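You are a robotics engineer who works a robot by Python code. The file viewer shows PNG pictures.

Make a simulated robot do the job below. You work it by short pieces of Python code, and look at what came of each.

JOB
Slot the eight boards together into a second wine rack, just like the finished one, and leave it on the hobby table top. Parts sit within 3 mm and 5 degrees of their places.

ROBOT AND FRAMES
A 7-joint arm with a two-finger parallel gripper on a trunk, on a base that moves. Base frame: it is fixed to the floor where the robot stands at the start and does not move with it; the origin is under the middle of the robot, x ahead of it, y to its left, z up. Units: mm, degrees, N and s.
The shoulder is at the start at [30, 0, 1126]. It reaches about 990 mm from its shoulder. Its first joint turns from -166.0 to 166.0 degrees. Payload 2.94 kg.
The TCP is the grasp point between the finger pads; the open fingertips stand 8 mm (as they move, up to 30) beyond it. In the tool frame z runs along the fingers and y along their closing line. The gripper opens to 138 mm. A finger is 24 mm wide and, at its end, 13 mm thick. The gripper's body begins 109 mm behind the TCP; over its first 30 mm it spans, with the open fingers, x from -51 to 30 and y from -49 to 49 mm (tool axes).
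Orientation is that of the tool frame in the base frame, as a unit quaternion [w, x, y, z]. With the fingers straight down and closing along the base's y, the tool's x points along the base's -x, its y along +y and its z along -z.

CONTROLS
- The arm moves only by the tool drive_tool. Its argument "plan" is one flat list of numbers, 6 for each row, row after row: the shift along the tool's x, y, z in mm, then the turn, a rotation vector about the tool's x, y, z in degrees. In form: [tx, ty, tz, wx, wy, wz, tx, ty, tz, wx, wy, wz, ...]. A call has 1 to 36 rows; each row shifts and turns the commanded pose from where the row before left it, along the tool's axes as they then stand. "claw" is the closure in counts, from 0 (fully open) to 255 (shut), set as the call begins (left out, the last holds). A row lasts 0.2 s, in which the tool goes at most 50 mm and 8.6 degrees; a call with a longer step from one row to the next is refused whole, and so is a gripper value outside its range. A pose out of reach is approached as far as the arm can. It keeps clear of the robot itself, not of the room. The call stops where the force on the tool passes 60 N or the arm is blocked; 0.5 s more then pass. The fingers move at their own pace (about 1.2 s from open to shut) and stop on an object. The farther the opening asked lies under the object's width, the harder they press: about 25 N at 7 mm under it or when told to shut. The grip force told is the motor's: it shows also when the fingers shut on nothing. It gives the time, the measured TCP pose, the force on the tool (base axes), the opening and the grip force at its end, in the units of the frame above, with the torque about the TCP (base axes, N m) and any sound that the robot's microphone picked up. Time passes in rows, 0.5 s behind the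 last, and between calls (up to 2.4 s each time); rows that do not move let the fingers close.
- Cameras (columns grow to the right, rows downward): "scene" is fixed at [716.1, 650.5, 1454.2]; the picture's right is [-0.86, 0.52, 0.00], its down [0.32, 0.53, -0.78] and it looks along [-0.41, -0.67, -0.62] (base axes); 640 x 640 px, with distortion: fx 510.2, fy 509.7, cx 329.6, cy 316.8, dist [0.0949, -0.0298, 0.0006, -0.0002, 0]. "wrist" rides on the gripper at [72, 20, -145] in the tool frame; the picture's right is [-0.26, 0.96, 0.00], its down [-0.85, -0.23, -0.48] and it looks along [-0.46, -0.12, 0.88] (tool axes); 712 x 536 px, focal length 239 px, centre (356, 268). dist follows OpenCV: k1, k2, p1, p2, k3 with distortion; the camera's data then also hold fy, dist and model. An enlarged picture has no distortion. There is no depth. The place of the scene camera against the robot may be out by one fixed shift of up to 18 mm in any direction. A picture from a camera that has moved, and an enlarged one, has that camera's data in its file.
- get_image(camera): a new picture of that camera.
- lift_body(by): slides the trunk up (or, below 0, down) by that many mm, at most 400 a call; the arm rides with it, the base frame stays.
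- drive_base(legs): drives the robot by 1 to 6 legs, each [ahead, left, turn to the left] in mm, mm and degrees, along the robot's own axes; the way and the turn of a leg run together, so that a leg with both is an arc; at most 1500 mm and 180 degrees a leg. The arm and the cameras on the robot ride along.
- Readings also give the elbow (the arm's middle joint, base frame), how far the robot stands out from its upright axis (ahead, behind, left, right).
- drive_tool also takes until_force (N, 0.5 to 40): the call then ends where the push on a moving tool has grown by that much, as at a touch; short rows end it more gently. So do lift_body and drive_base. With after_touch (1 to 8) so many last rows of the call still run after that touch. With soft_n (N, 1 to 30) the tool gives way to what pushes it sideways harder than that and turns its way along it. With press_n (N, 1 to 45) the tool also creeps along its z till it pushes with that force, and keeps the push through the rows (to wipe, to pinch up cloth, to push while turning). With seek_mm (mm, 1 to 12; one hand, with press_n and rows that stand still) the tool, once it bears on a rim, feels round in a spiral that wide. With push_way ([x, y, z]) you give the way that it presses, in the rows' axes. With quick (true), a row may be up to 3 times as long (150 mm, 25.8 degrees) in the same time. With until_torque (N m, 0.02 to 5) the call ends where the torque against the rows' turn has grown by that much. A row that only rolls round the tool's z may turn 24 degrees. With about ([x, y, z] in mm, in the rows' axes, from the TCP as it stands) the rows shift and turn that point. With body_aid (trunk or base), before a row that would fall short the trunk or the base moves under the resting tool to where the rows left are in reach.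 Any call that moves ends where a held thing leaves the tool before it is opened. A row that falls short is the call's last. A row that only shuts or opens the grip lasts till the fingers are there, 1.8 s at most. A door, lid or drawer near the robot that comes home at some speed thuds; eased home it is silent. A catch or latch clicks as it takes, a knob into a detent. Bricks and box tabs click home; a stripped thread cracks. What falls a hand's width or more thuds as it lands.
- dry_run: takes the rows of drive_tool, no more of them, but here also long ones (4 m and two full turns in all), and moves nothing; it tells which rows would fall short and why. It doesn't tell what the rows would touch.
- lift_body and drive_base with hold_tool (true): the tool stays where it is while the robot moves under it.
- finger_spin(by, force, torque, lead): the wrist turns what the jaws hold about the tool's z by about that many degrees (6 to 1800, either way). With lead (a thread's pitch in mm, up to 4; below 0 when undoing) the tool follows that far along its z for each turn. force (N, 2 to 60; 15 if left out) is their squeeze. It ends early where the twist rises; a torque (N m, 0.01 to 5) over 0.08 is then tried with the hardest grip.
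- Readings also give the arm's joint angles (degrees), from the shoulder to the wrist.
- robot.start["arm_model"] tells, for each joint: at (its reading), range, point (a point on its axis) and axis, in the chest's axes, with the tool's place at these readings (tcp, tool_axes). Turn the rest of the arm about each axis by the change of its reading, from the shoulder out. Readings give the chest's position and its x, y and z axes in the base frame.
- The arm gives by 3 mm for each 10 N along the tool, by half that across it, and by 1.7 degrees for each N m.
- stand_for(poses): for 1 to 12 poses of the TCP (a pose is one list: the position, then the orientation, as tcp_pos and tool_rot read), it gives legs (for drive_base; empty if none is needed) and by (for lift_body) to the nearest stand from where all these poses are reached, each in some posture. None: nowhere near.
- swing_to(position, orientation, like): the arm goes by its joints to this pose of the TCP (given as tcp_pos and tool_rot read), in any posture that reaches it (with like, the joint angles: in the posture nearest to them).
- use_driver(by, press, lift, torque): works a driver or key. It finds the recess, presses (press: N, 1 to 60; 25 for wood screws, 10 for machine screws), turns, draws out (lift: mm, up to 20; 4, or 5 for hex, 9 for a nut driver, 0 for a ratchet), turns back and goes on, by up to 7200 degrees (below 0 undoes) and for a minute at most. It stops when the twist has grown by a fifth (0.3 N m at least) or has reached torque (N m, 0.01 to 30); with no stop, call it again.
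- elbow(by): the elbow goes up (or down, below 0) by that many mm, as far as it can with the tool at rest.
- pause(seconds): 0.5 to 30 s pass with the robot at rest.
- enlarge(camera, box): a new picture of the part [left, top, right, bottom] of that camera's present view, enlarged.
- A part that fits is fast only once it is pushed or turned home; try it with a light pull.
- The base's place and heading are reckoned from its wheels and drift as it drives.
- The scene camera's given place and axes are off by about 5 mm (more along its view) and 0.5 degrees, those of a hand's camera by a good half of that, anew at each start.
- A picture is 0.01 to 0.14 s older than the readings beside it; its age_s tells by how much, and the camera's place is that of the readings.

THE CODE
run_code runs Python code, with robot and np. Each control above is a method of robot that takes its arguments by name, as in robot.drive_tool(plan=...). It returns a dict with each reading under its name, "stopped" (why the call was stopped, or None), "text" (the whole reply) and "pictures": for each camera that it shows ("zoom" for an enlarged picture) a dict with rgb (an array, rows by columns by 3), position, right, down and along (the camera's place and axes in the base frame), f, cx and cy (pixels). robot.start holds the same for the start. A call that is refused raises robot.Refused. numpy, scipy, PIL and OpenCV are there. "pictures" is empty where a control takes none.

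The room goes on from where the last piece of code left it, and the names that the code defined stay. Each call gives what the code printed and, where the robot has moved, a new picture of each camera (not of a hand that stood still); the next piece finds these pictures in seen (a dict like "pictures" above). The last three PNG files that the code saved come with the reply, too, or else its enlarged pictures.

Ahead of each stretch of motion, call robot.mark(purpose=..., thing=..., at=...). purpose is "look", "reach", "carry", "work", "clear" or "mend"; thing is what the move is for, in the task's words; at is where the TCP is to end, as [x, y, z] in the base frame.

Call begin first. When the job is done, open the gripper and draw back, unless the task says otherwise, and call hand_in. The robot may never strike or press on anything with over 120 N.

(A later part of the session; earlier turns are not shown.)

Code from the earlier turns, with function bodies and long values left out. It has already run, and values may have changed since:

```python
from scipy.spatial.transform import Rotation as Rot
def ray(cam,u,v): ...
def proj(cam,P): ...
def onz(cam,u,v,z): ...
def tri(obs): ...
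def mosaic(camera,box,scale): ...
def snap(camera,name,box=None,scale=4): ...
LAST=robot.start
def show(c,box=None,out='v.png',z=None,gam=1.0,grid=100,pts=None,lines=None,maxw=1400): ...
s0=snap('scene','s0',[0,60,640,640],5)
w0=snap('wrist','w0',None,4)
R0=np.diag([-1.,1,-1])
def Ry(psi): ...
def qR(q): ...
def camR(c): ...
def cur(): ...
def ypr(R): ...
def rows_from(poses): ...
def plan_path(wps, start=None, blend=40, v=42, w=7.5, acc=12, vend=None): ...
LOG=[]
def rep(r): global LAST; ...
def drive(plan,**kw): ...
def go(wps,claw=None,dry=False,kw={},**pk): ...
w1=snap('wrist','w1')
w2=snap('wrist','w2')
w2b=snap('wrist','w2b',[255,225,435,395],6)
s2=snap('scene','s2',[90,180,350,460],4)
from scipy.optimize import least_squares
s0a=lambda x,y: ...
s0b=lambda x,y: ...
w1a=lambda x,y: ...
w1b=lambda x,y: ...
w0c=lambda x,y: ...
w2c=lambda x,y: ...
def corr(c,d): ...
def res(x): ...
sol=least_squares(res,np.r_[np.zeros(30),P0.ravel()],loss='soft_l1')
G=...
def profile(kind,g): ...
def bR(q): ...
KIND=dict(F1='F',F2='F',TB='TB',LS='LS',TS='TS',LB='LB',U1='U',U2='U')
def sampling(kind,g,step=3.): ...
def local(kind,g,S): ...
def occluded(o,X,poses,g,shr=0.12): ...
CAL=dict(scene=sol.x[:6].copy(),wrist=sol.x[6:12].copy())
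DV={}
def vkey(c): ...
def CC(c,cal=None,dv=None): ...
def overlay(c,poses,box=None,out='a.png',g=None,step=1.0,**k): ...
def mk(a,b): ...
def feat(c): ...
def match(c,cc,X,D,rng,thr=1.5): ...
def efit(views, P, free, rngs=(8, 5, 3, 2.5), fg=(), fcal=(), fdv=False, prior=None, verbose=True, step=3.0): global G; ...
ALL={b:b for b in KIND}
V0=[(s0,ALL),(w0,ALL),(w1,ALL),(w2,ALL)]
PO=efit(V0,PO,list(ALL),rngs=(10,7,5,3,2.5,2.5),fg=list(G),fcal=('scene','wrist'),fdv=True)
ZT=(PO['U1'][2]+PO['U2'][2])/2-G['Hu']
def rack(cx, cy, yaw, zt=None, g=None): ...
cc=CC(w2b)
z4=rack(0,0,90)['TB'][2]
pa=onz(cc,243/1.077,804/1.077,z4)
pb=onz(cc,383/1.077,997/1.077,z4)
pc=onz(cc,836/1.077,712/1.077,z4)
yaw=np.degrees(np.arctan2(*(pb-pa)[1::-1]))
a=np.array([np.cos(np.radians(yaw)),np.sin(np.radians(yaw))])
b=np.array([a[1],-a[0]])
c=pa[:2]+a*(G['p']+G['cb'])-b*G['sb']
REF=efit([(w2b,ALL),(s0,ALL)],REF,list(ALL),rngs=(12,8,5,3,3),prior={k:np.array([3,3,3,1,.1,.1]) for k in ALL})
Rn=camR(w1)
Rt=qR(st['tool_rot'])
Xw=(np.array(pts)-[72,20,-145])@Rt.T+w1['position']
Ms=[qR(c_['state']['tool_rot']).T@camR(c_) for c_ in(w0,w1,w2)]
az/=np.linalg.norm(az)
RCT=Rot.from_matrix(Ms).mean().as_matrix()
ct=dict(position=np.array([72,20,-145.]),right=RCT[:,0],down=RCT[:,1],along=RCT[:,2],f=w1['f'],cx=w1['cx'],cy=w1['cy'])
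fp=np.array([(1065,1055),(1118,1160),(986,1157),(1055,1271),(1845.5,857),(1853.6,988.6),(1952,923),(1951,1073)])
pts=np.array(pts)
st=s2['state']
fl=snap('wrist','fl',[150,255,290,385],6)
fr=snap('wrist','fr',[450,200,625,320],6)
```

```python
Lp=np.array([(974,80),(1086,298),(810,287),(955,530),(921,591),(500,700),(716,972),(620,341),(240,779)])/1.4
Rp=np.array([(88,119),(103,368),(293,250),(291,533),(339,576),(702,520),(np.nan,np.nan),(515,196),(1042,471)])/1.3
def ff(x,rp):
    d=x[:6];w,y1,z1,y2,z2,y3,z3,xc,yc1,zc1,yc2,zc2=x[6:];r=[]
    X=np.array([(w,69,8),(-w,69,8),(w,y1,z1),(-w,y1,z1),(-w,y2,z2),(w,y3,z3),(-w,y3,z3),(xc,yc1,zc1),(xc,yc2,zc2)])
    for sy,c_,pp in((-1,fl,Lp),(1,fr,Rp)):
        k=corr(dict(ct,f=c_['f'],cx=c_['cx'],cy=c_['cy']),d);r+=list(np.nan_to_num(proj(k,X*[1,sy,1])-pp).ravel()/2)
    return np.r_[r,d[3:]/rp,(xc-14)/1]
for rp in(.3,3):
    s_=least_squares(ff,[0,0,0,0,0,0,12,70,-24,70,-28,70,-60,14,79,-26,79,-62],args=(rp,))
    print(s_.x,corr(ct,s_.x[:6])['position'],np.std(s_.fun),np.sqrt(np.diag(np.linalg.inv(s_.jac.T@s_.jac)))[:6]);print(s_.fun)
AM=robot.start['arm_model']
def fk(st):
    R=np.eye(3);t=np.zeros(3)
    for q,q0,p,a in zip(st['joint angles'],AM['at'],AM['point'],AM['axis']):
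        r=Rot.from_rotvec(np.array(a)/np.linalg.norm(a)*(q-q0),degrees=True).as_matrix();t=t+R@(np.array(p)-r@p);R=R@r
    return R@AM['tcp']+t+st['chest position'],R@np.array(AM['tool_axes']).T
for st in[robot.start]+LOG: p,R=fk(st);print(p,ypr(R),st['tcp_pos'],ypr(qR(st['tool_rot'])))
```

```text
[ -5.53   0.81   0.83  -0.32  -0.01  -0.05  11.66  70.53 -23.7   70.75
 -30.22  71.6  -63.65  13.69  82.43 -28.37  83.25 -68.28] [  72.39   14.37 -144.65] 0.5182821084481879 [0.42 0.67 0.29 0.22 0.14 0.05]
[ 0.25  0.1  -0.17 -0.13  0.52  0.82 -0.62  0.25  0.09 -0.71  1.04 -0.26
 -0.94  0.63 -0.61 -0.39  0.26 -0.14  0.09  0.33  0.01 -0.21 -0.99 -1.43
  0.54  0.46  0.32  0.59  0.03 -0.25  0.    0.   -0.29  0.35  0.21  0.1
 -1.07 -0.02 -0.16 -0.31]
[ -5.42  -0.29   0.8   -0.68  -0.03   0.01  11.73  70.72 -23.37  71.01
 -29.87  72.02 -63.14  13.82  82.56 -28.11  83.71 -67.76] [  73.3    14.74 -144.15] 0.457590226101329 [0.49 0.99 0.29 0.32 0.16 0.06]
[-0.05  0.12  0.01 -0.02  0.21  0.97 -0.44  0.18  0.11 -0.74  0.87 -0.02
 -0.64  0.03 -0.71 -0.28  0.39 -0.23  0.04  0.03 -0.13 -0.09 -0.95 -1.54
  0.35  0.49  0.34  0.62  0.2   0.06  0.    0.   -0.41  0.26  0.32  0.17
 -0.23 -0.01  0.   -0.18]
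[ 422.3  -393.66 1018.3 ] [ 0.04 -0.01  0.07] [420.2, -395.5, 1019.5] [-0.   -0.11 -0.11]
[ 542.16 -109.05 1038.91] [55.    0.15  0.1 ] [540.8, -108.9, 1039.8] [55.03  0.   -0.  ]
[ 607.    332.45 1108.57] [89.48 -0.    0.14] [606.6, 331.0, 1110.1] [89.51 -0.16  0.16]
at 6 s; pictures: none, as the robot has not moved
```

```python
s_=least_squares(ff,s_.x,args=(.4,));HEm=s_.x[:6].copy();HEc=np.linalg.inv(s_.jac.T@s_.jac)[:6,:6]+np.diag([.1,.1,.1,.02,.02,.02])**2
HEw=np.linalg.cholesky(np.linalg.inv(HEc)).T
DVS=np.array([.6,.6,.6,.1,.1,.1])
def efit(views,P,free,rngs=(8,5,3,2.5),fg=(),fcal=(),fdv=False,prior=None,verbose=True,step=3.,level=(),dvs=None,link=None):
    global G
    dvs=DVS if dvs is None else dvs
    P={k:np.array(v,float) for k,v in P.items()};P0={k:v.copy() for k,v in P.items()}
    dk=sorted({vkey(c) for c,_ in views if c['cam']=='wrist'}) if fdv else []
    x=np.concatenate([P[k] for k in free]+[[G[k] for k in fg]]+[CAL[k] for k in fcal]+[DV.get(k,np.zeros(6)) for k in dk])
    def un(x):
        Q=dict(P);i=0
        for k in free: Q[k]=x[i:i+6];i+=6
        g=dict(G)
        for k in fg: g[k]=x[i];i+=1
        cal=dict(CAL)
        for k in fcal: cal[k]=x[i:i+6];i+=6
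        dv=dict(DV)
        for k in dk: dv[k]=x[i:i+6];i+=6
        return Q,g,cal,dv
    for rng in rngs:
        Q,g,cal,dv=un(x);M=[]
        for c,bs in views:
            cc=CC(c,cal,dv);po={b:Q[k] for b,k in bs.items()};mm=[]
            for b,k in bs.items():
                if k not in free and not(fg or fcal or (fdv and c['cam']=='wrist')): continue
                if b in c.get('skip',()): continue
                S=sampling(KIND[b],g,step);X,D=local(KIND[b],g,S);R=bR(Q[k]);X=X@R.T+Q[k][:3];D=D@R.T
                v=~occluded(cc['position'],X,po,g)
                if v.sum()<3: continue
                ok,q,n,w=match(c,cc,X[v],D[v],rng)
                if ok.sum(): mm.append((b,k,S[v][ok],q[ok],n[ok],w[ok],local(KIND[b],g,S[v][ok])[0]))
            M.append((c,mm))
        def f(x,split=False):
            Q,g,cal,dv=un(x);r=[];lab=[]
            for c,mm in M:
                cc=CC(c,cal,dv)
                for b,k,S,q,n,w,X in mm:
                    if fg: X=local(KIND[b],g,S)[0]
                    e=((proj(cc,X@bR(Q[k]).T+Q[k][:3])-q)*n).sum(1)
                    if split: lab.append((c['name'],k,len(e),round(float(np.median(np.abs(e))),2)))
                    sc=max(.7,rng/4);r.append(w*np.sign(e)*sc*np.sqrt(np.log1p((e/sc)**2))/1.5)
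            if split: return lab
            for k in fcal: r.append(cal[k]/[10,10,10,.5,.5,.5] if k=='scene' else HEw@(cal[k]-HEm))
            for k in dk: r.append(dv[k]/dvs)
            for k in free: r.append((Q[k]-P0[k])/(prior.get(k,30.) if prior else 30.))
            for k in level: r.append(Q[k][4:]/.05)
            if link: r.append(np.atleast_1d(link(Q,g)))
            return np.concatenate(r)
        def jac(x):
            f0=f(x);return np.array([(f(x+1e-4*e)-f0)/1e-4 for e in np.eye(len(x))]).T
        s=least_squares(f,x,jac=jac,method='lm',max_nfev=15);x=s.x
    Q,g,cal,dv=un(x);G=g;CAL.update(cal);DV.update(dv)
    sd=np.sqrt(np.diag(np.linalg.pinv(s.jac.T@s.jac)))
    if verbose:
        print(' '.join(f'{a}:{b}:{n}/{e}' for a,b,n,e in f(x,True)))
        for i,k in enumerate(free): print(k,Q[k],'sd',sd[6*i:6*i+6])
        if fg: print({k:round(float(v),2) for k,v in G.items()})
        for k in fcal: print(k,CAL[k])
        for k in dk:
            c=[c for c,_ in views if vkey(c)==k][0];print('dv',k,DV[k],'world',camR(c)@DV[k][:3],camR(c)@DV[k][3:])
    return Q
PO=efit(V0,PO,list(ALL),rngs=(2.5,),fg=list(G),fcal=('scene','wrist'),fdv=True,level=list(ALL))
print(HEm,corr(ct,CAL['wrist'])['position'])
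```

```text
s0:F1:312/0.28 s0:F2:311/0.22 s0:TB:457/0.1 s0:LS:500/0.13 s0:TS:396/0.12 s0:LB:497/0.19 s0:U1:421/0.34 s0:U2:449/0.28 w0:F1:335/0.3 w0:F2:331/0.26 w0:TB:433/0.21 w0:LS:447/0.28 w0:TS:247/0.27 w0:LB:279/0.27 w0:U1:108/0.21 w0:U2:102/0.29 w1:F1:304/0.3 w1:F2:345/0.27 w1:TB:463/0.25 w1:LS:554/0.25 w1:TS:467/0.24 w1:LB:550/0.22 w1:U1:421/0.22 w1:U2:407/0.24 w2:U1:250/0.22 w2:U2:321/0.26
F1 [ 397.21 -191.01  805.97   95.32    0.      0.01] sd [0.44 0.44 0.79 0.06 0.04 0.04]
F2 [ 455.09 -185.66  805.88   95.3     0.     -0.01] sd [0.44 0.43 0.79 0.06 0.04 0.04]
TB [ 512.94 -180.29  835.92   95.31    0.01    0.01] sd [0.45 0.43 0.75 0.06 0.03 0.03]
LS [ 570.83 -174.89  835.86   95.31    0.01    0.02] sd [0.47 0.44 0.75 0.06 0.03 0.03]
TS [ 628.69 -169.53  835.8    95.31    0.      0.  ] sd [0.51 0.45 0.75 0.06 0.03 0.03]
LB [ 686.52 -164.11  835.73   95.31   -0.     -0.04] sd [0.57 0.47 0.75 0.06 0.03 0.03]
U1 [547.53 154.07 877.46  93.71   0.     0.03] sd [0.47 0.63 0.71 0.06 0.03 0.03]
U2 [612.82 150.68 877.34 105.67  -0.03  -0.03] sd [0.5  0.64 0.71 0.06 0.03 0.03]
{'T': 11.85, 'ws': 12.56, 'ch': 1.43, 'chd': 2.01, 'rc': 4.87, 'Lb': 219.98, 'sb': 75.18, 'Hf': 59.93, 'Hu': 139.35, 'df': 25.17, 'dub': 19.19, 'dut': 25.36, 'Lr': 356.88, 'sr': 150.37, 'Hr': 90.15, 'drb': 25.0, 'drt': 20.37, 'p': 92.21, 'cb': 40.08, 'db': 38.32, 'cs': 16.93, 'ds': 15.05}
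scene [13.19  2.7  -5.25  0.15  0.11 -0.16]
wrist [-5.34  0.9   0.76 -0.27 -0.07 -0.03]
dv 0.0 [ 0.87 -0.15 -0.05 -0.01 -0.07  0.01] world [ 0.08  0.88 -0.03] [-0.06  0.   -0.04]
dv 2.6 [-0.94 -0.84 -0.12  0.11  0.04 -0.04] world [-0.01 -1.24 -0.3 ] [-0.06  0.1   0.06]
dv 6.1 [ 0.09  0.47 -0.13 -0.02  0.01  0.12] world [0.01 0.36 0.34] [ 0.03  0.06 -0.1 ]
[-5.5   0.51  0.82 -0.42 -0.01 -0.03] [  72.29   14.54 -144.75]
at 6 s; pictures: none, as the robot has not moved
```

```python
ZT=(PO['U1'][2]+PO['U2'][2])/2-G['Hu']
q=PO['F1']
robot.mark(purpose='reach',thing='first low black board (foot)',at=[float(x) for x in q[:3]])
wp=[(q[:3]+[10,30,170],Ry(q[3])),(q[:3]+[0,0,65],Ry(q[3]))]
go(wp,claw=190,blend=90)
w3=snap('wrist','w3');s3=snap('scene','s3',[140,120,310,400],5)
overlay(w3,PO,None,'a.png',gam=.6,step=2,grid=200);overlay(s3,PO,None,'b.png',gam=.6,step=2)
print(LAST['text'])
```

```text
t 10.1 p [396.8, -190.0, 871.5] ypr [94.94  0.25  0.07] F [0.4, 0.1, -0.7] T [0.01, 0.02, 0.04] open 35.3 0.0 stop None ["joints allow a turn about the tool's z of: [350.0, -100.0]"]
a.png box [0, 0, 2848, 1600] zoom 0.492
b.png box [0, 0, 850, 1396] zoom 0.788
t: 10.1
tcp_pos: [396.8, -190.0, 871.5]
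tool_rot: [0.001, 0.737, -0.676, -0.002]
wrist_force: [0.4, 0.1, -0.7]
wrist_torque: [0.01, 0.02, 0.04]
opening: 35.3
finger_force: 0.0
joint angles: [50.2, 31.4, 26.9, 120.3, -24.9, 33.8, -100.7]
elbow: [179.2, -150.9, 1417.0]
joints allow a turn about the tool's z of: [350.0, -100.0]
trunk travel left (down, up): [-346.0, 107.0]
robot x, y, heading: [1.9, -0.2, 0.2]
stands out: [446.0, 283.0, 283.0, 288.0]
chest position: [1.4, 0.2, 1125.5]
chest axes: [[1.0, 0.0, -0.0002], [0.0, 1.0, 0.0001], [0.0002, -0.0001, 1.0]]
at 10 s; pictures: scene, wrist, a.png, b.png
```

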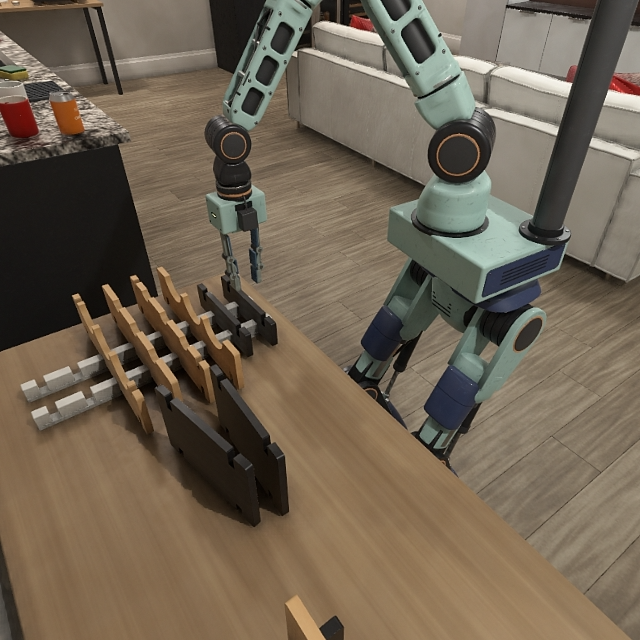

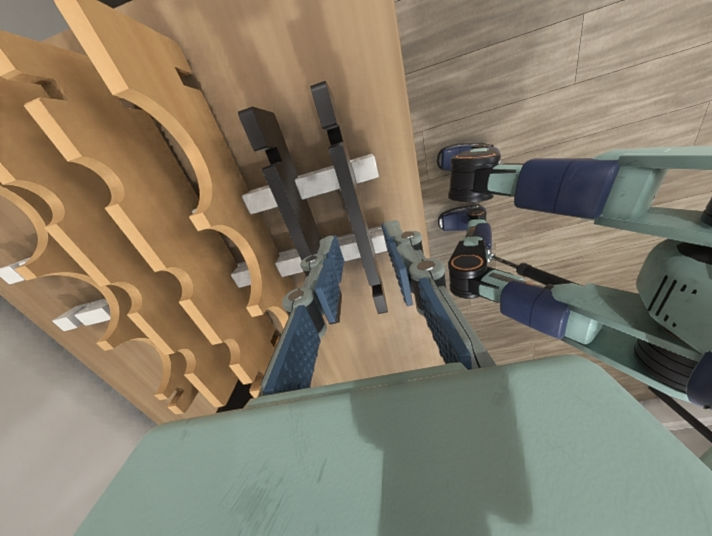

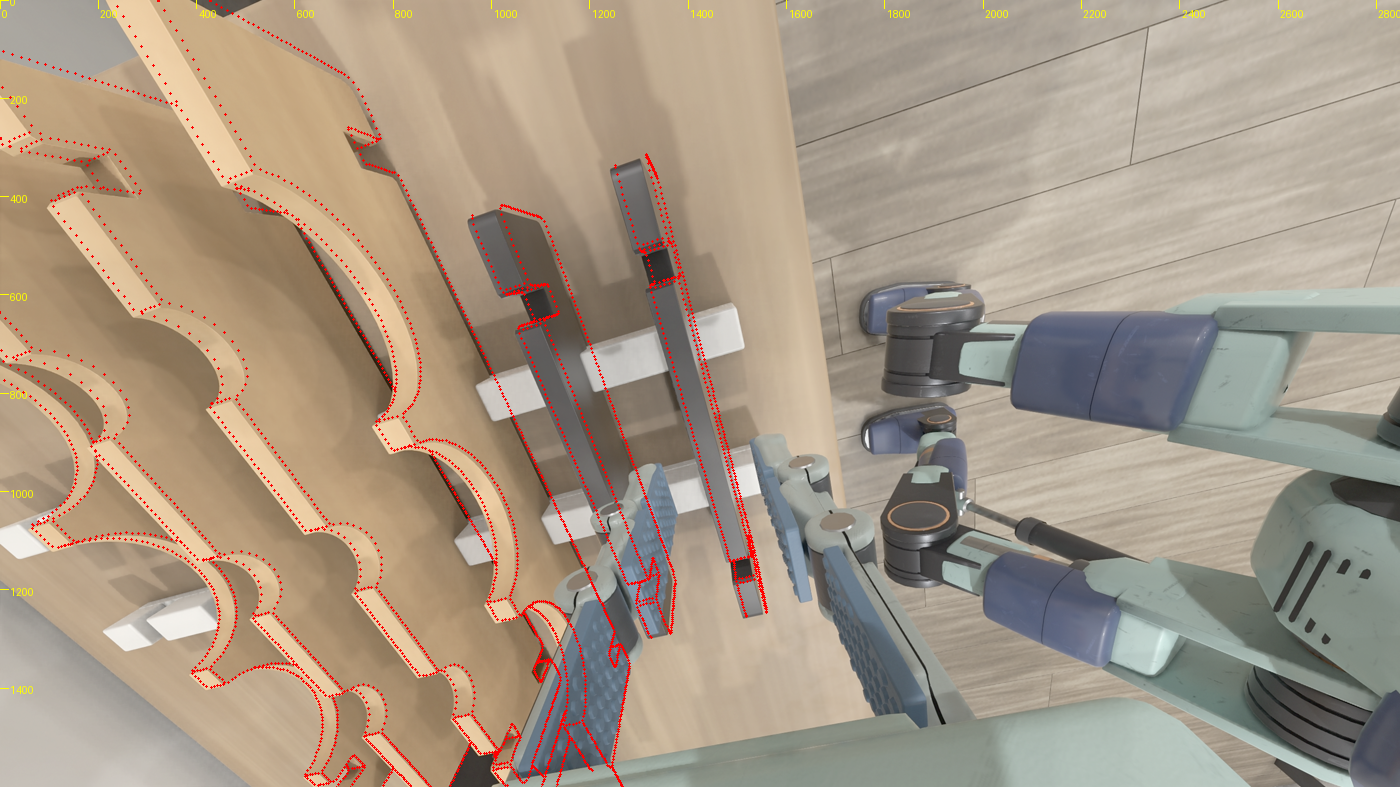

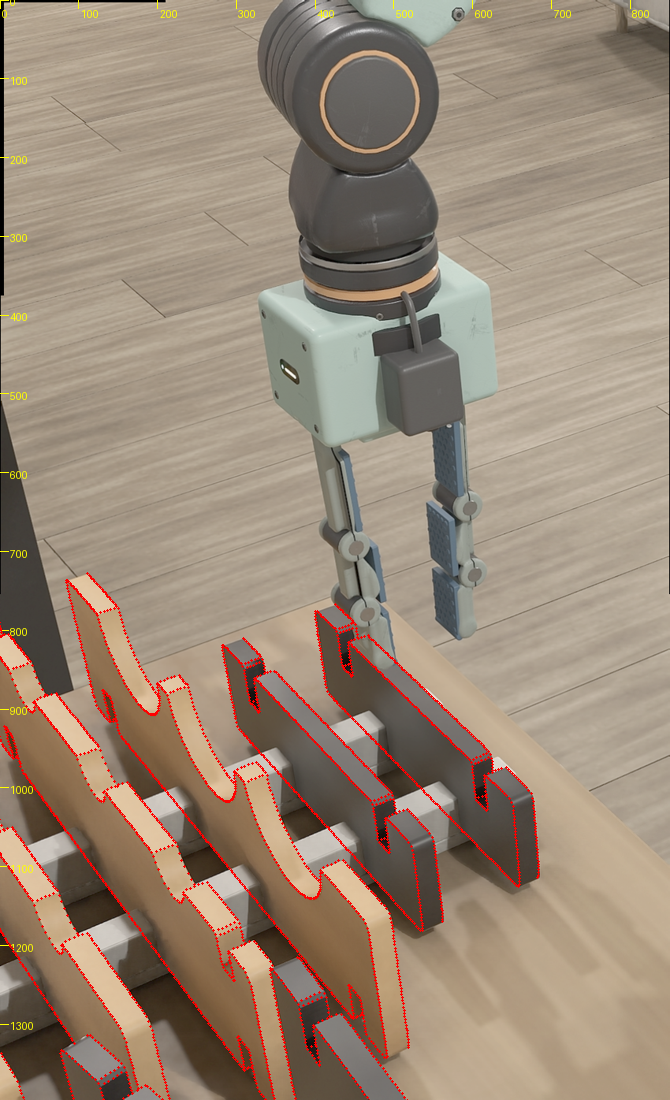

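```python
_=efit([(w3,ALL)],PO,[],rngs=(20,12,6,3),fdv=True,dvs=np.array([3,3,3,.5,.5,.5]))
V0=V0+[(w3,ALL)]
PO=efit(V0,PO,list(ALL),rngs=(3,2.5),fg=list(G),fcal=('scene','wrist'),fdv=True,level=list(ALL))
def toolpose(c):
    # tool pose as seen through the fitted hand camera
    cc=CC(c);k=corr(ct,CAL['wrist']);R=camR(cc)@camR(k).T
    return cc['position']-R@k['position'],R
for c in(w0,w1,w2,w3):
    p,R=toolpose(c);print(p,ypr(R),c['state']['tcp_pos'],ypr(qR(c['state']['tool_rot'])),p-c['state']['tcp_pos'],'fk',p-fk(c['state'])[0],ypr(fk(c['state'])[1]))
```

```text
w3:F1:341/0.43 w3:F2:227/0.3 w3:TB:320/0.21 w3:LS:452/0.37 w3:TS:232/0.33 w3:LB:204/0.27 w3:U2:4/0.43
dv 10.1 [ 1.71 -0.93 -1.31 -0.07  0.13  0.1 ] world [-1.94 -1.12  0.71] [ 0.09  0.14 -0.02]
s0:F1:310/0.3 s0:F2:314/0.24 s0:TB:462/0.14 s0:LS:500/0.12 s0:TS:395/0.1 s0:LB:505/0.2 s0:U1:424/0.35 s0:U2:451/0.32 w0:F1:334/0.29 w0:F2:333/0.31 w0:TB:437/0.22 w0:LS:448/0.27 w0:TS:247/0.28 w0:LB:281/0.27 w0:U1:108/0.26 w0:U2:102/0.27 w1:F1:307/0.32 w1:F2:347/0.28 w1:TB:469/0.26 w1:LS:551/0.22 w1:TS:462/0.19 w1:LB:555/0.19 w1:U1:424/0.22 w1:U2:410/0.26 w2:U1:251/0.23 w2:U2:323/0.28 w3:F1:340/0.38 w3:F2:226/0.34 w3:TB:320/0.17 w3:LS:450/0.31 w3:TS:232/0.3 w3:LB:205/0.26 w3:U2:4/0.43
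F1 [ 397.77 -190.68  805.83   95.33    0.      0.02] sd [0.37 0.37 0.65 0.05 0.04 0.04]
F2 [ 455.62 -185.31  805.72   95.32    0.     -0.01] sd [0.37 0.37 0.65 0.05 0.04 0.04]
TB [ 513.43 -179.91  835.79   95.33    0.     -0.01] sd [0.38 0.37 0.62 0.05 0.03 0.03]
LS [ 571.3  -174.52  835.74   95.33    0.01    0.02] sd [0.41 0.38 0.62 0.05 0.02 0.03]
TS [ 629.12 -169.14  835.68   95.33    0.     -0.01] sd [0.45 0.4  0.62 0.05 0.03 0.03]
LB [ 686.94 -163.71  835.62   95.33    0.01   -0.05] sd [0.5  0.43 0.63 0.05 0.03 0.03]
U1 [547.9  154.27 877.31  93.73   0.     0.02] sd [0.43 0.6  0.6  0.05 0.03 0.03]
U2 [613.17 150.9  877.2  105.69  -0.03  -0.05] sd [0.46 0.61 0.6  0.05 0.03 0.03]
{'T': 11.89, 'ws': 12.52, 'ch': 1.46, 'chd': 1.99, 'rc': 4.74, 'Lb': 219.85, 'sb': 75.15, 'Hf': 59.89, 'Hu': 139.26, 'df': 25.14, 'dub': 19.2, 'dut': 25.31, 'Lr': 356.51, 'sr': 150.28, 'Hr': 90.13, 'drb': 25.09, 'drt': 20.22, 'p': 92.15, 'cb': 40.07, 'db': 38.31, 'cs': 16.95, 'ds': 15.1}
scene [13.17  2.89 -5.13  0.14  0.09 -0.16]
wrist [-5.29  0.84  0.79 -0.3  -0.07 -0.03]
dv 0.0 [ 1.4   0.13  0.37 -0.   -0.07 -0.01] world [ 0.64  1.28 -0.27] [-0.06  0.02 -0.02]
dv 2.6 [-1.04 -0.44  0.37  0.13  0.04 -0.07] world [ 0.5  -0.93 -0.54] [-0.08  0.1   0.08]
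dv 6.1 [-0.14  0.55 -0.02 -0.02 -0.01  0.1 ] world [0.26 0.42 0.28] [ 0.03  0.03 -0.09]
dv 10.1 [ 1.17 -0.56 -0.92 -0.04  0.13  0.07] world [-1.31 -0.72  0.54] [ 0.07  0.14 -0.01]
[ 420.92 -394.5  1019.97] [-0.01  0.01 -0.15] [420.2, -395.5, 1019.5] [-0.   -0.11 -0.11] [0.72 1.   0.47] fk [-1.38 -0.85  1.66] [ 0.04 -0.01  0.07]
[ 541.   -109.24 1040.56] [55.02  0.03  0.03] [540.8, -108.9, 1039.8] [55.03  0.   -0.  ] [ 0.2  -0.34  0.76] fk [-1.16 -0.18  1.65] [55.    0.15  0.1 ]
[ 606.49  333.27 1110.25] [89.5  -0.16  0.16] [606.6, 331.0, 1110.1] [89.51 -0.16  0.16] [-0.11  2.27  0.15] fk [-0.51  0.82  1.68] [89.48 -0.    0.14]
[ 395.37 -188.37  873.52] [95.01  0.1   0.23] [396.8, -190.0, 871.5] [94.94  0.25  0.07] [-1.43  1.63  2.02] fk [-2.01  0.43  2.56] [95.03  0.07  0.13]
at 10 s; pictures: none, as the robot has not moved
```

```python
q=PO['F1']
go([(q[:3]+[0,0,35],Ry(q[3])),(q[:3]+[0,0,-2],Ry(q[3]))],start=toolpose(w3),blend=15,acc=10)
drive([0.]*6,claw=255)
w4=snap('wrist','w4',[100,0,500,400]);s4=snap('scene','s4',[170,230,300,360],5)
overlay(w4,PO,None,'a.png',gam=.6,step=2,grid=200);overlay(s4,PO,None,'b.png',gam=.6,step=2)
```

```text
t 11.6 p [398.5, -191.6, 801.5] ypr [95.59  0.08  0.08] F [1.3, 0.1, 0.7] T [-0.03, 0.0, 0.02] open 35.3 0.2 stop None ["joints allow a turn about the tool's z of: [350.0, -110.0]"]
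t 12.3 p [398.5, -191.5, 801.4] ypr [95.51  0.08  0.08] F [0.2, 0.4, 0.4] T [0.02, 0.01, -0.04] open 12.1 25.2 stop None ['mean force: [-0.37, 0.28, -0.04]', "joints allow a turn about the tool's z of: [350.0, -110.0]"]
a.png box [0, 0, 1600, 1600] zoom 0.688
b.png box [0, 0, 651, 651] zoom 1.69
at 12 s; pictures: scene, wrist, a.png, b.png
```

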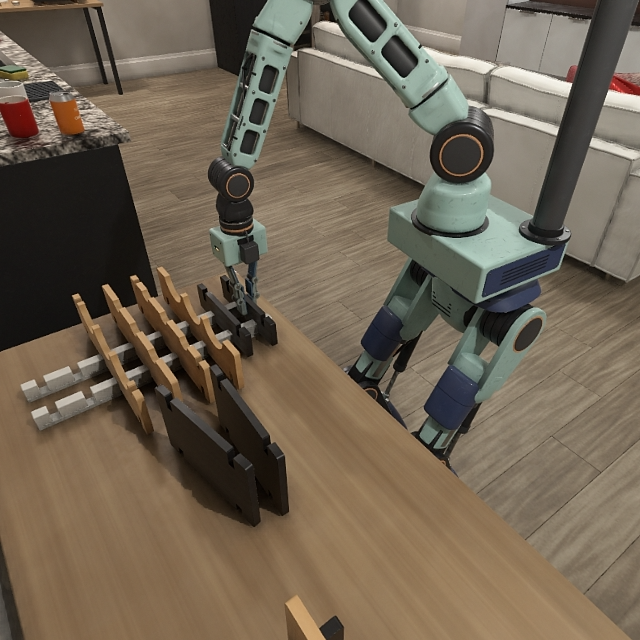

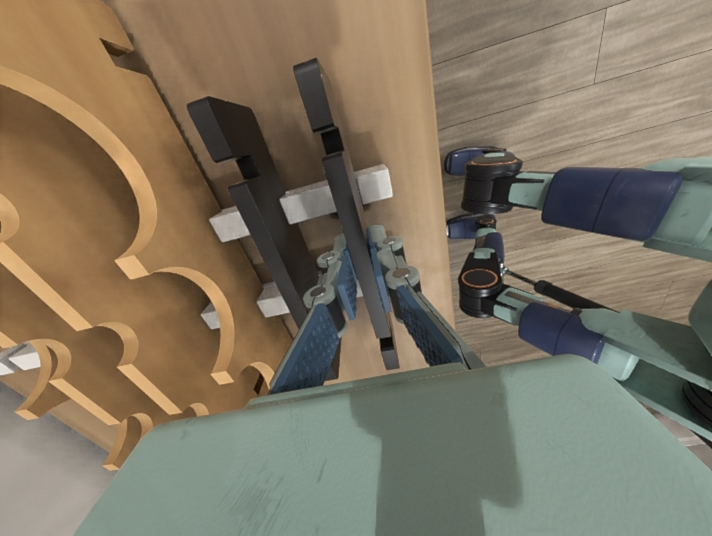

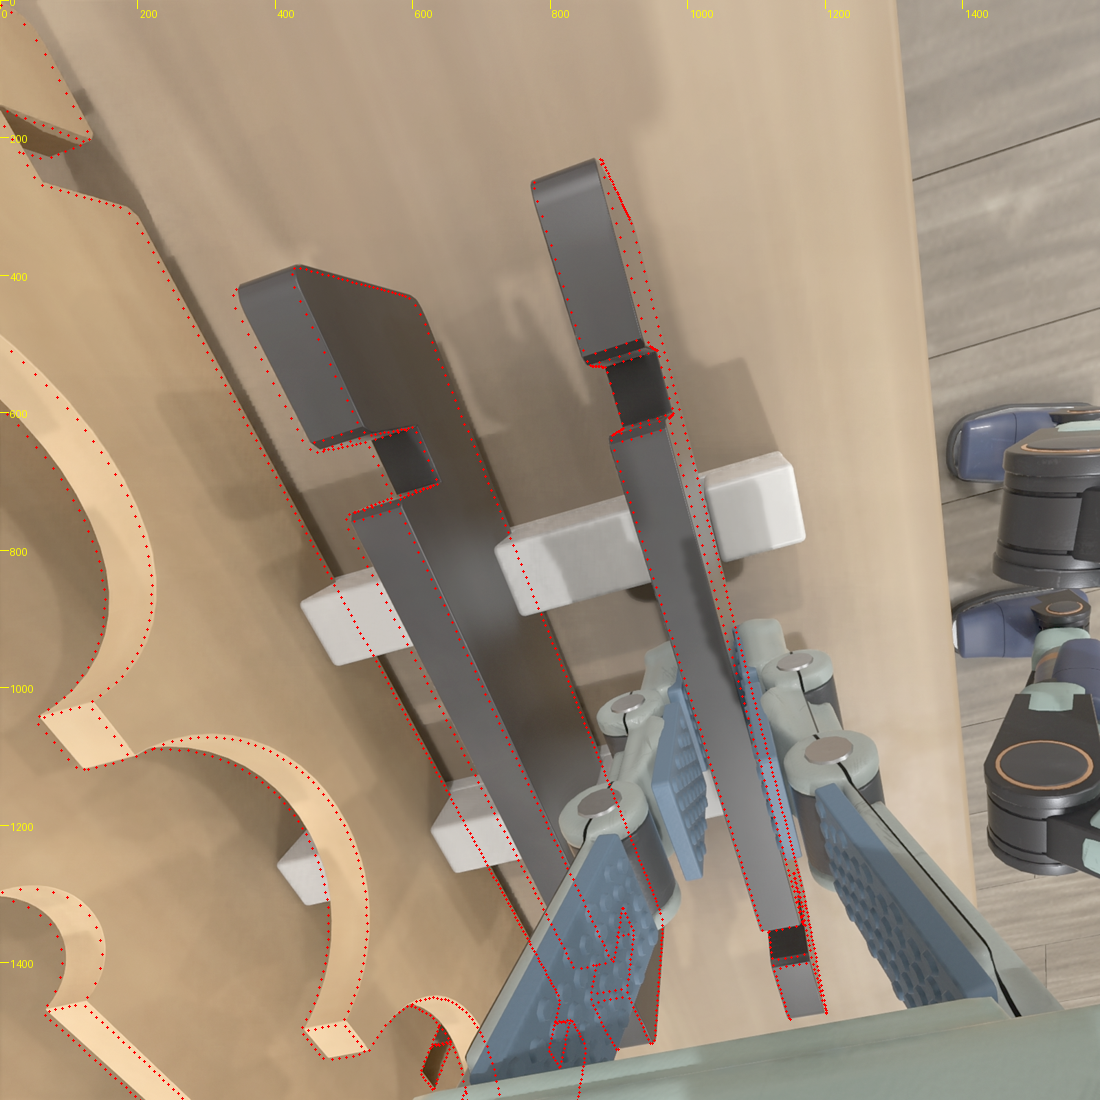

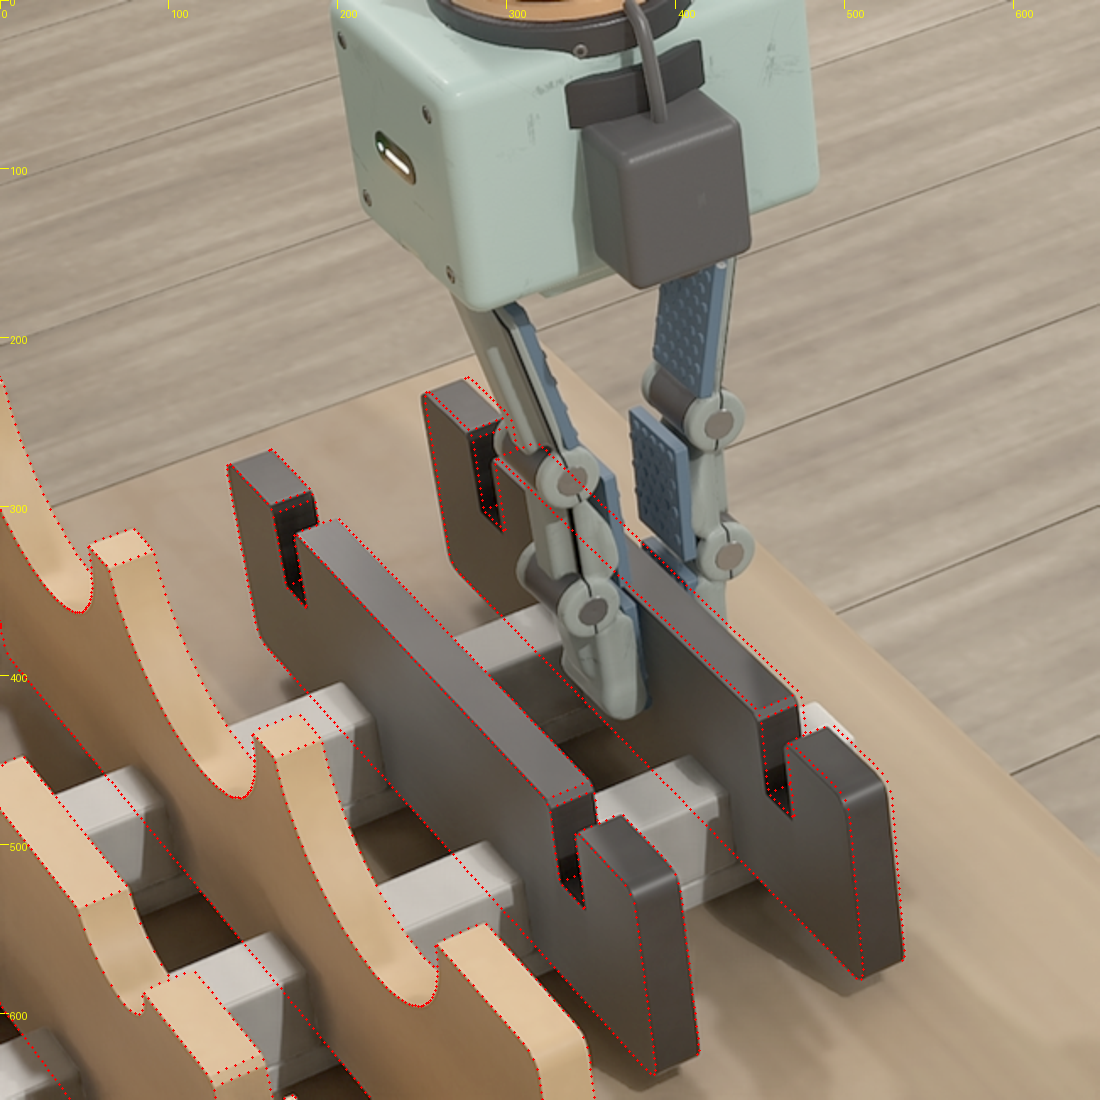

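```python
def inhand(q,c):
    p,R=toolpose(c);return R.T@(q[:3]-p),R.T@bR(q)
def hpr(h): return h[0],Rot.from_matrix(R0.T@h[1]).as_euler('ZYX',degrees=True)
def held(h,p,R): return np.r_[p+R@h[0],Rot.from_matrix(R@h[1]).as_euler('ZYX',degrees=True)]
def toolfor(q,h):
    R=bR(q)@h[1].T;return q[:3]-R@h[0],R
P1=efit([(w4,ALL),(s4,ALL)],PO,['F1'],rngs=(15,10,6,3,2.5),fdv=True,dvs=np.array([2,2,2,.2,.2,.2]))
p,R=toolpose(w4);print(p,ypr(R));H=inhand(P1['F1'],w4);print(hpr(H))
overlay(w4,P1,[600,150,1400,1550],'a.png',gam=.6,step=2,grid=200)
```

```text
w4:F1:263/0.29 w4:F2:235/0.31 w4:TB:250/0.28 w4:LS:79/0.34 s4:F1:270/0.27
F1 [ 399.18 -190.54  806.01   95.42    0.02    1.21] sd [0.04 0.05 0.09 0.02 0.06 0.06]
dv 12.3 [-0.73  0.58 -0.38 -0.04  0.07 -0.04] world [0.78 0.2  0.61] [0.05 0.03 0.07]
[ 398.76 -192.01  801.91] [95.53  0.04  0.08]
(array([-1.42, -0.55, -4.1 ]), array([-0.11,  0.11,  1.18]))
a.png box [600, 150, 1400, 1550] zoom 0.786
at 12 s; pictures: a.png
```

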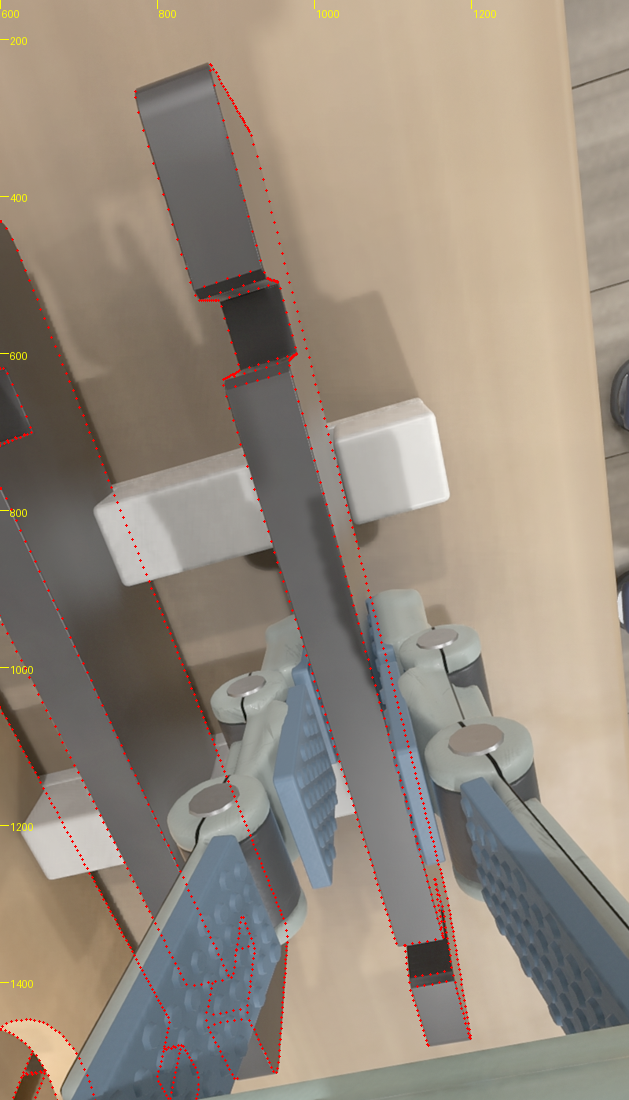

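```python
def go(wps,claw=None,dry=False,kw={},still=2,pre=0,**pk):
    P=plan_path(wps,**pk);pl=[0.]*6*pre+rows_from(P)+[0.]*6*still
    assert len(pl)<=216,len(pl)//6
    t=robot.dry_run(plan=pl)['text']
    if dry or 'every row' not in t: print(len(pl)//6,t)
    if dry: return P
    assert 'every row' in t
    a=dict(kw)
    if claw is not None: a['claw']=int(claw)
    return drive(pl,**a)
ZT=(PO['U1'][2]+PO['U2'][2])/2-G['Hu']
TG=rack(400.5,330,95.33);print(TG['F1'],TG['F2'])
up=lambda z:np.array([0,0,z*1.])
p,R=toolpose(w4);pt=TG['F1'][:3]+up(-4)+Ry(5.33)@[1.4,0,0]
robot.mark(purpose='carry',thing='first low black board (foot)',at=[float(x) for x in pt])
go([(p+up(100),R),(pt+up(105),Ry(5.4)),(pt+up(18),Ry(5.4))],start=(p,R),blend=[55,65])
w5=snap('wrist','w5',[230,30,480,400]);s5=snap('scene','s5',[270,440,600,640],6)
p,R=toolpose(w5);P1['F1']=held(H,p,R)
overlay(w5,P1,None,'a.png',gam=.6,step=2,grid=200);overlay(s5,P1,None,'b.png',gam=.6,step=2)
```

```text
[386.54 479.63 797.88   5.33   0.     0.  ] [414.46 180.37 797.88   5.33   0.     0.  ]
t 17.4 p [384.5, 480.2, 809.0] ypr [ 5.5  -0.02 -0.34] F [0.0, 0.7, -1.0] T [-0.01, 0.0, 0.0] open 12.1 24.8 stop None ['mean force: [-0.04, -0.05, -1.26]', "joints allow a turn about the tool's z of: [150.0, -250.0]"]
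a.png box [0, 0, 1000, 1480] zoom 0.743
b.png box [0, 0, 1967, 1193] zoom 0.712
at 17 s; pictures: scene, wrist, a.png, b.png
```

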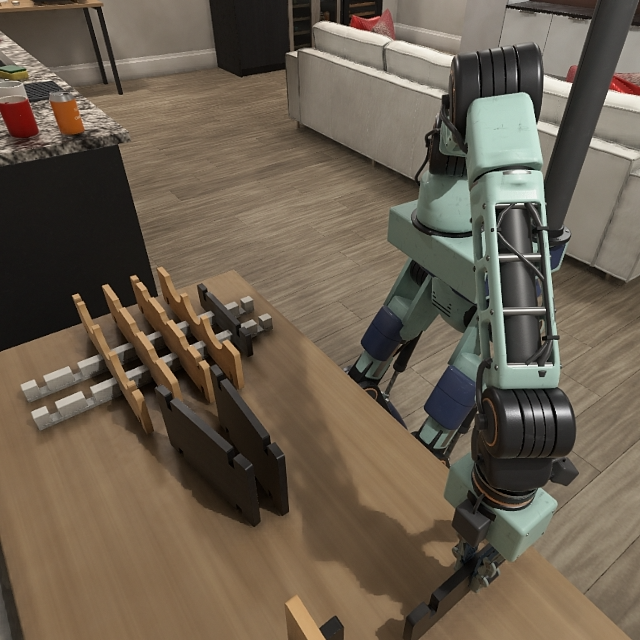

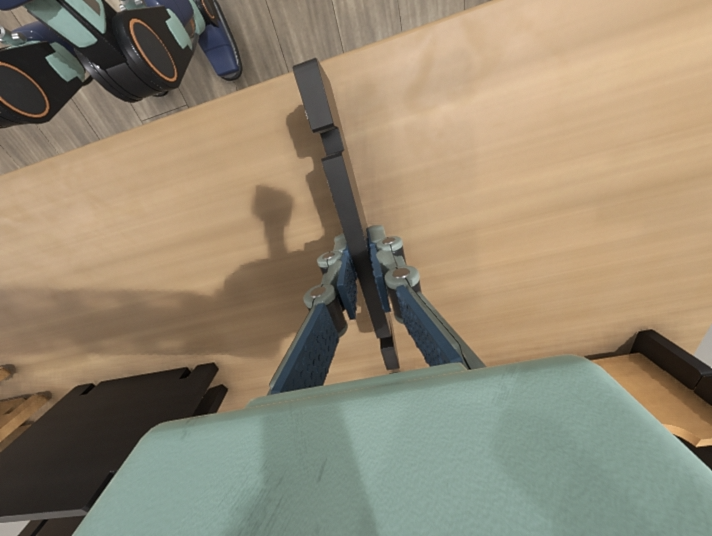

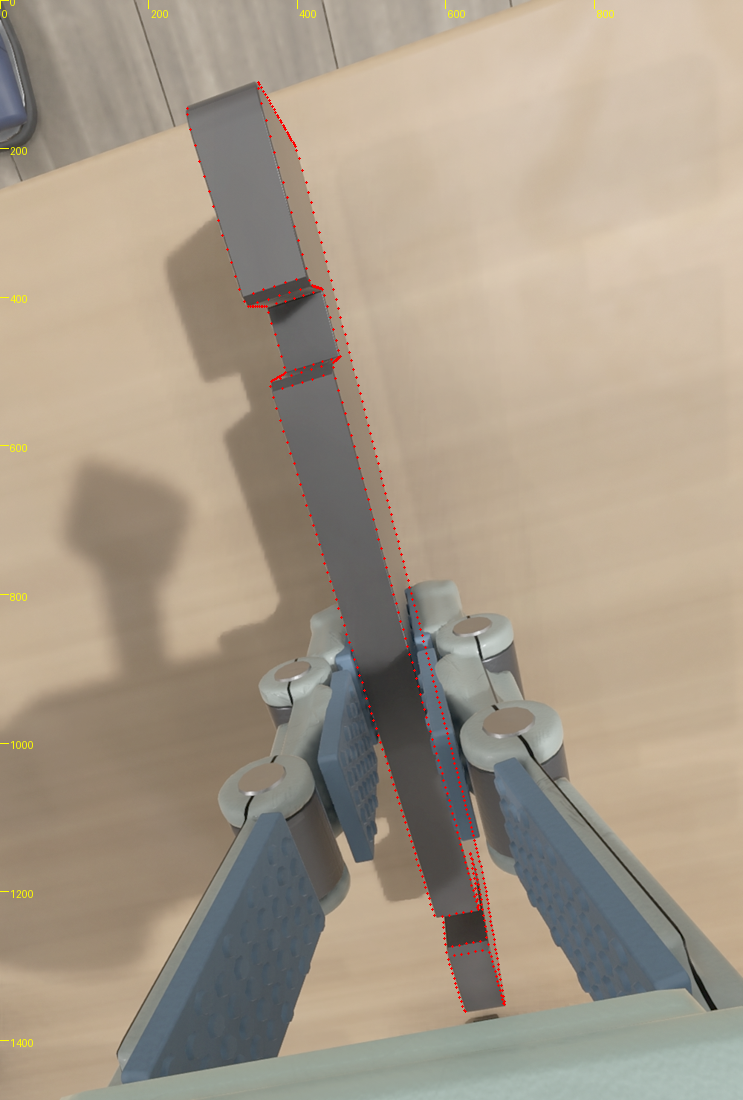

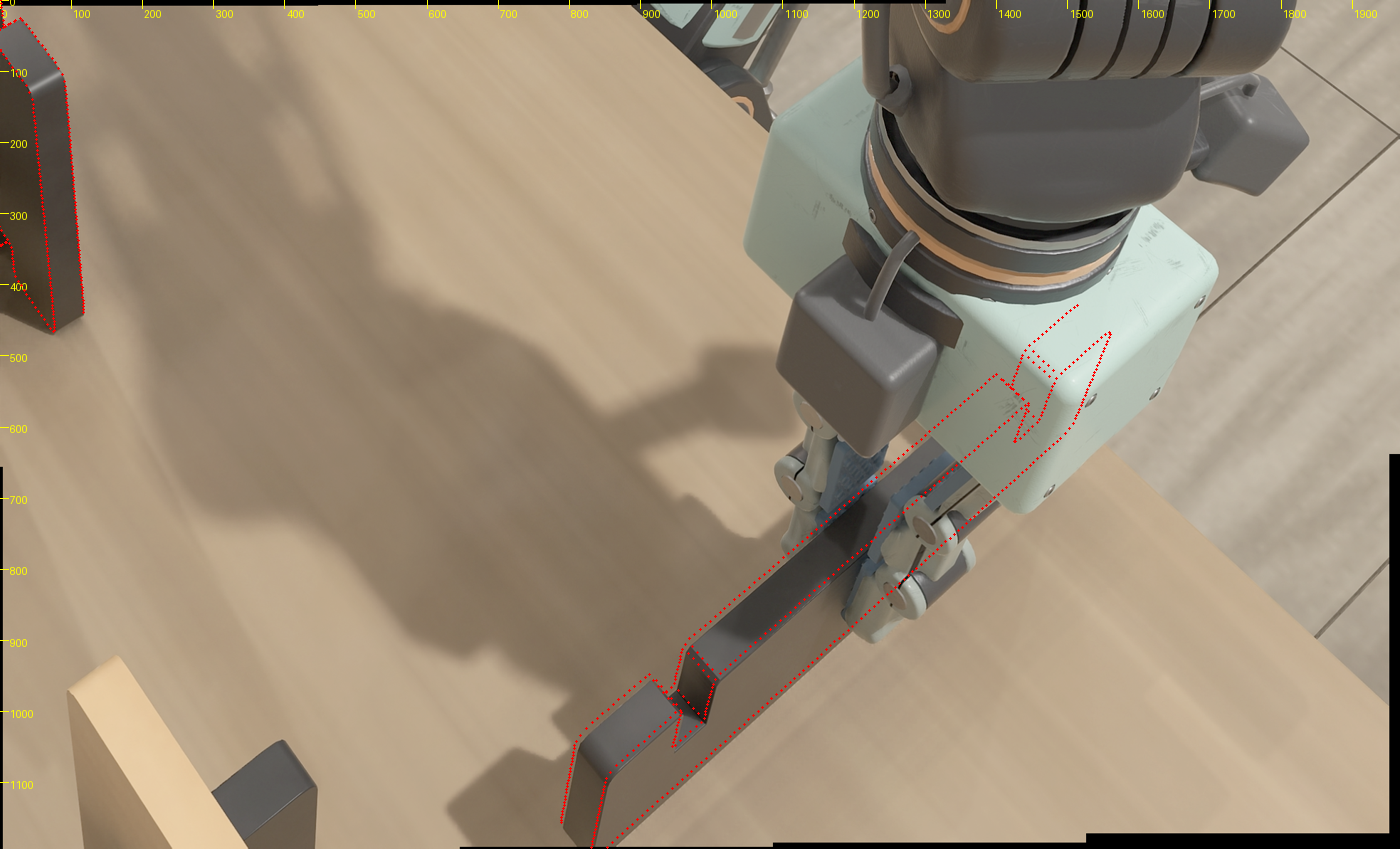

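```python
w5=snap('wrist','w5',[0,0,712,536])
s5['masks']=[[(1040,0),(1040,400),(1080,820),(1250,930),(1400,850),(1750,500),(1900,0)]]
BODY=[(0,2200),(290,2144),(560,1720),(980,1590),(1850,1440),(2350,1400),(2848,1950),(2848,2200)]
w5['masks']=[BODY]
P2=efit([(w5,{'F1':'F1','U1':'U1','U2':'U2'}),(s5,{'F1':'F1'})],P1,['F1'],rngs=(15,10,6,3,2.5),fdv=True,dvs=np.array([2,2,2,.2,.2,.2]))
p,R=toolpose(w5);print(p,ypr(R));H=inhand(P2['F1'],w5);print(hpr(H))
overlay(w5,P2,None,'a.png',gam=.6,step=2,grid=200);overlay(s5,P2,[700,500,1500,1193],'b.png',gam=.6,step=2)
```

```text
w5:F1:274/0.23 w5:U1:225/0.2 w5:U2:44/0.26 s5:F1:154/0.15
F1 [385.66 481.03 811.69   5.5    0.02   0.57] sd [0.09 0.07 0.27 0.02 0.11 0.05]
dv 17.4 [ 1.33 -0.13  0.3  -0.03 -0.09 -0.04] world [ 0.25  1.3  -0.33] [-0.1  -0.02 -0.01]
[384.22 481.29 807.61] [ 5.5  -0.11 -0.44]
(array([-1.41, -0.43, -4.07]), array([0.  , 0.08, 1.02]))
a.png box [0, 0, 2848, 2144] zoom 0.492
b.png box [700, 500, 1500, 1193] zoom 1.587
at 17 s; pictures: a.png, b.png
```

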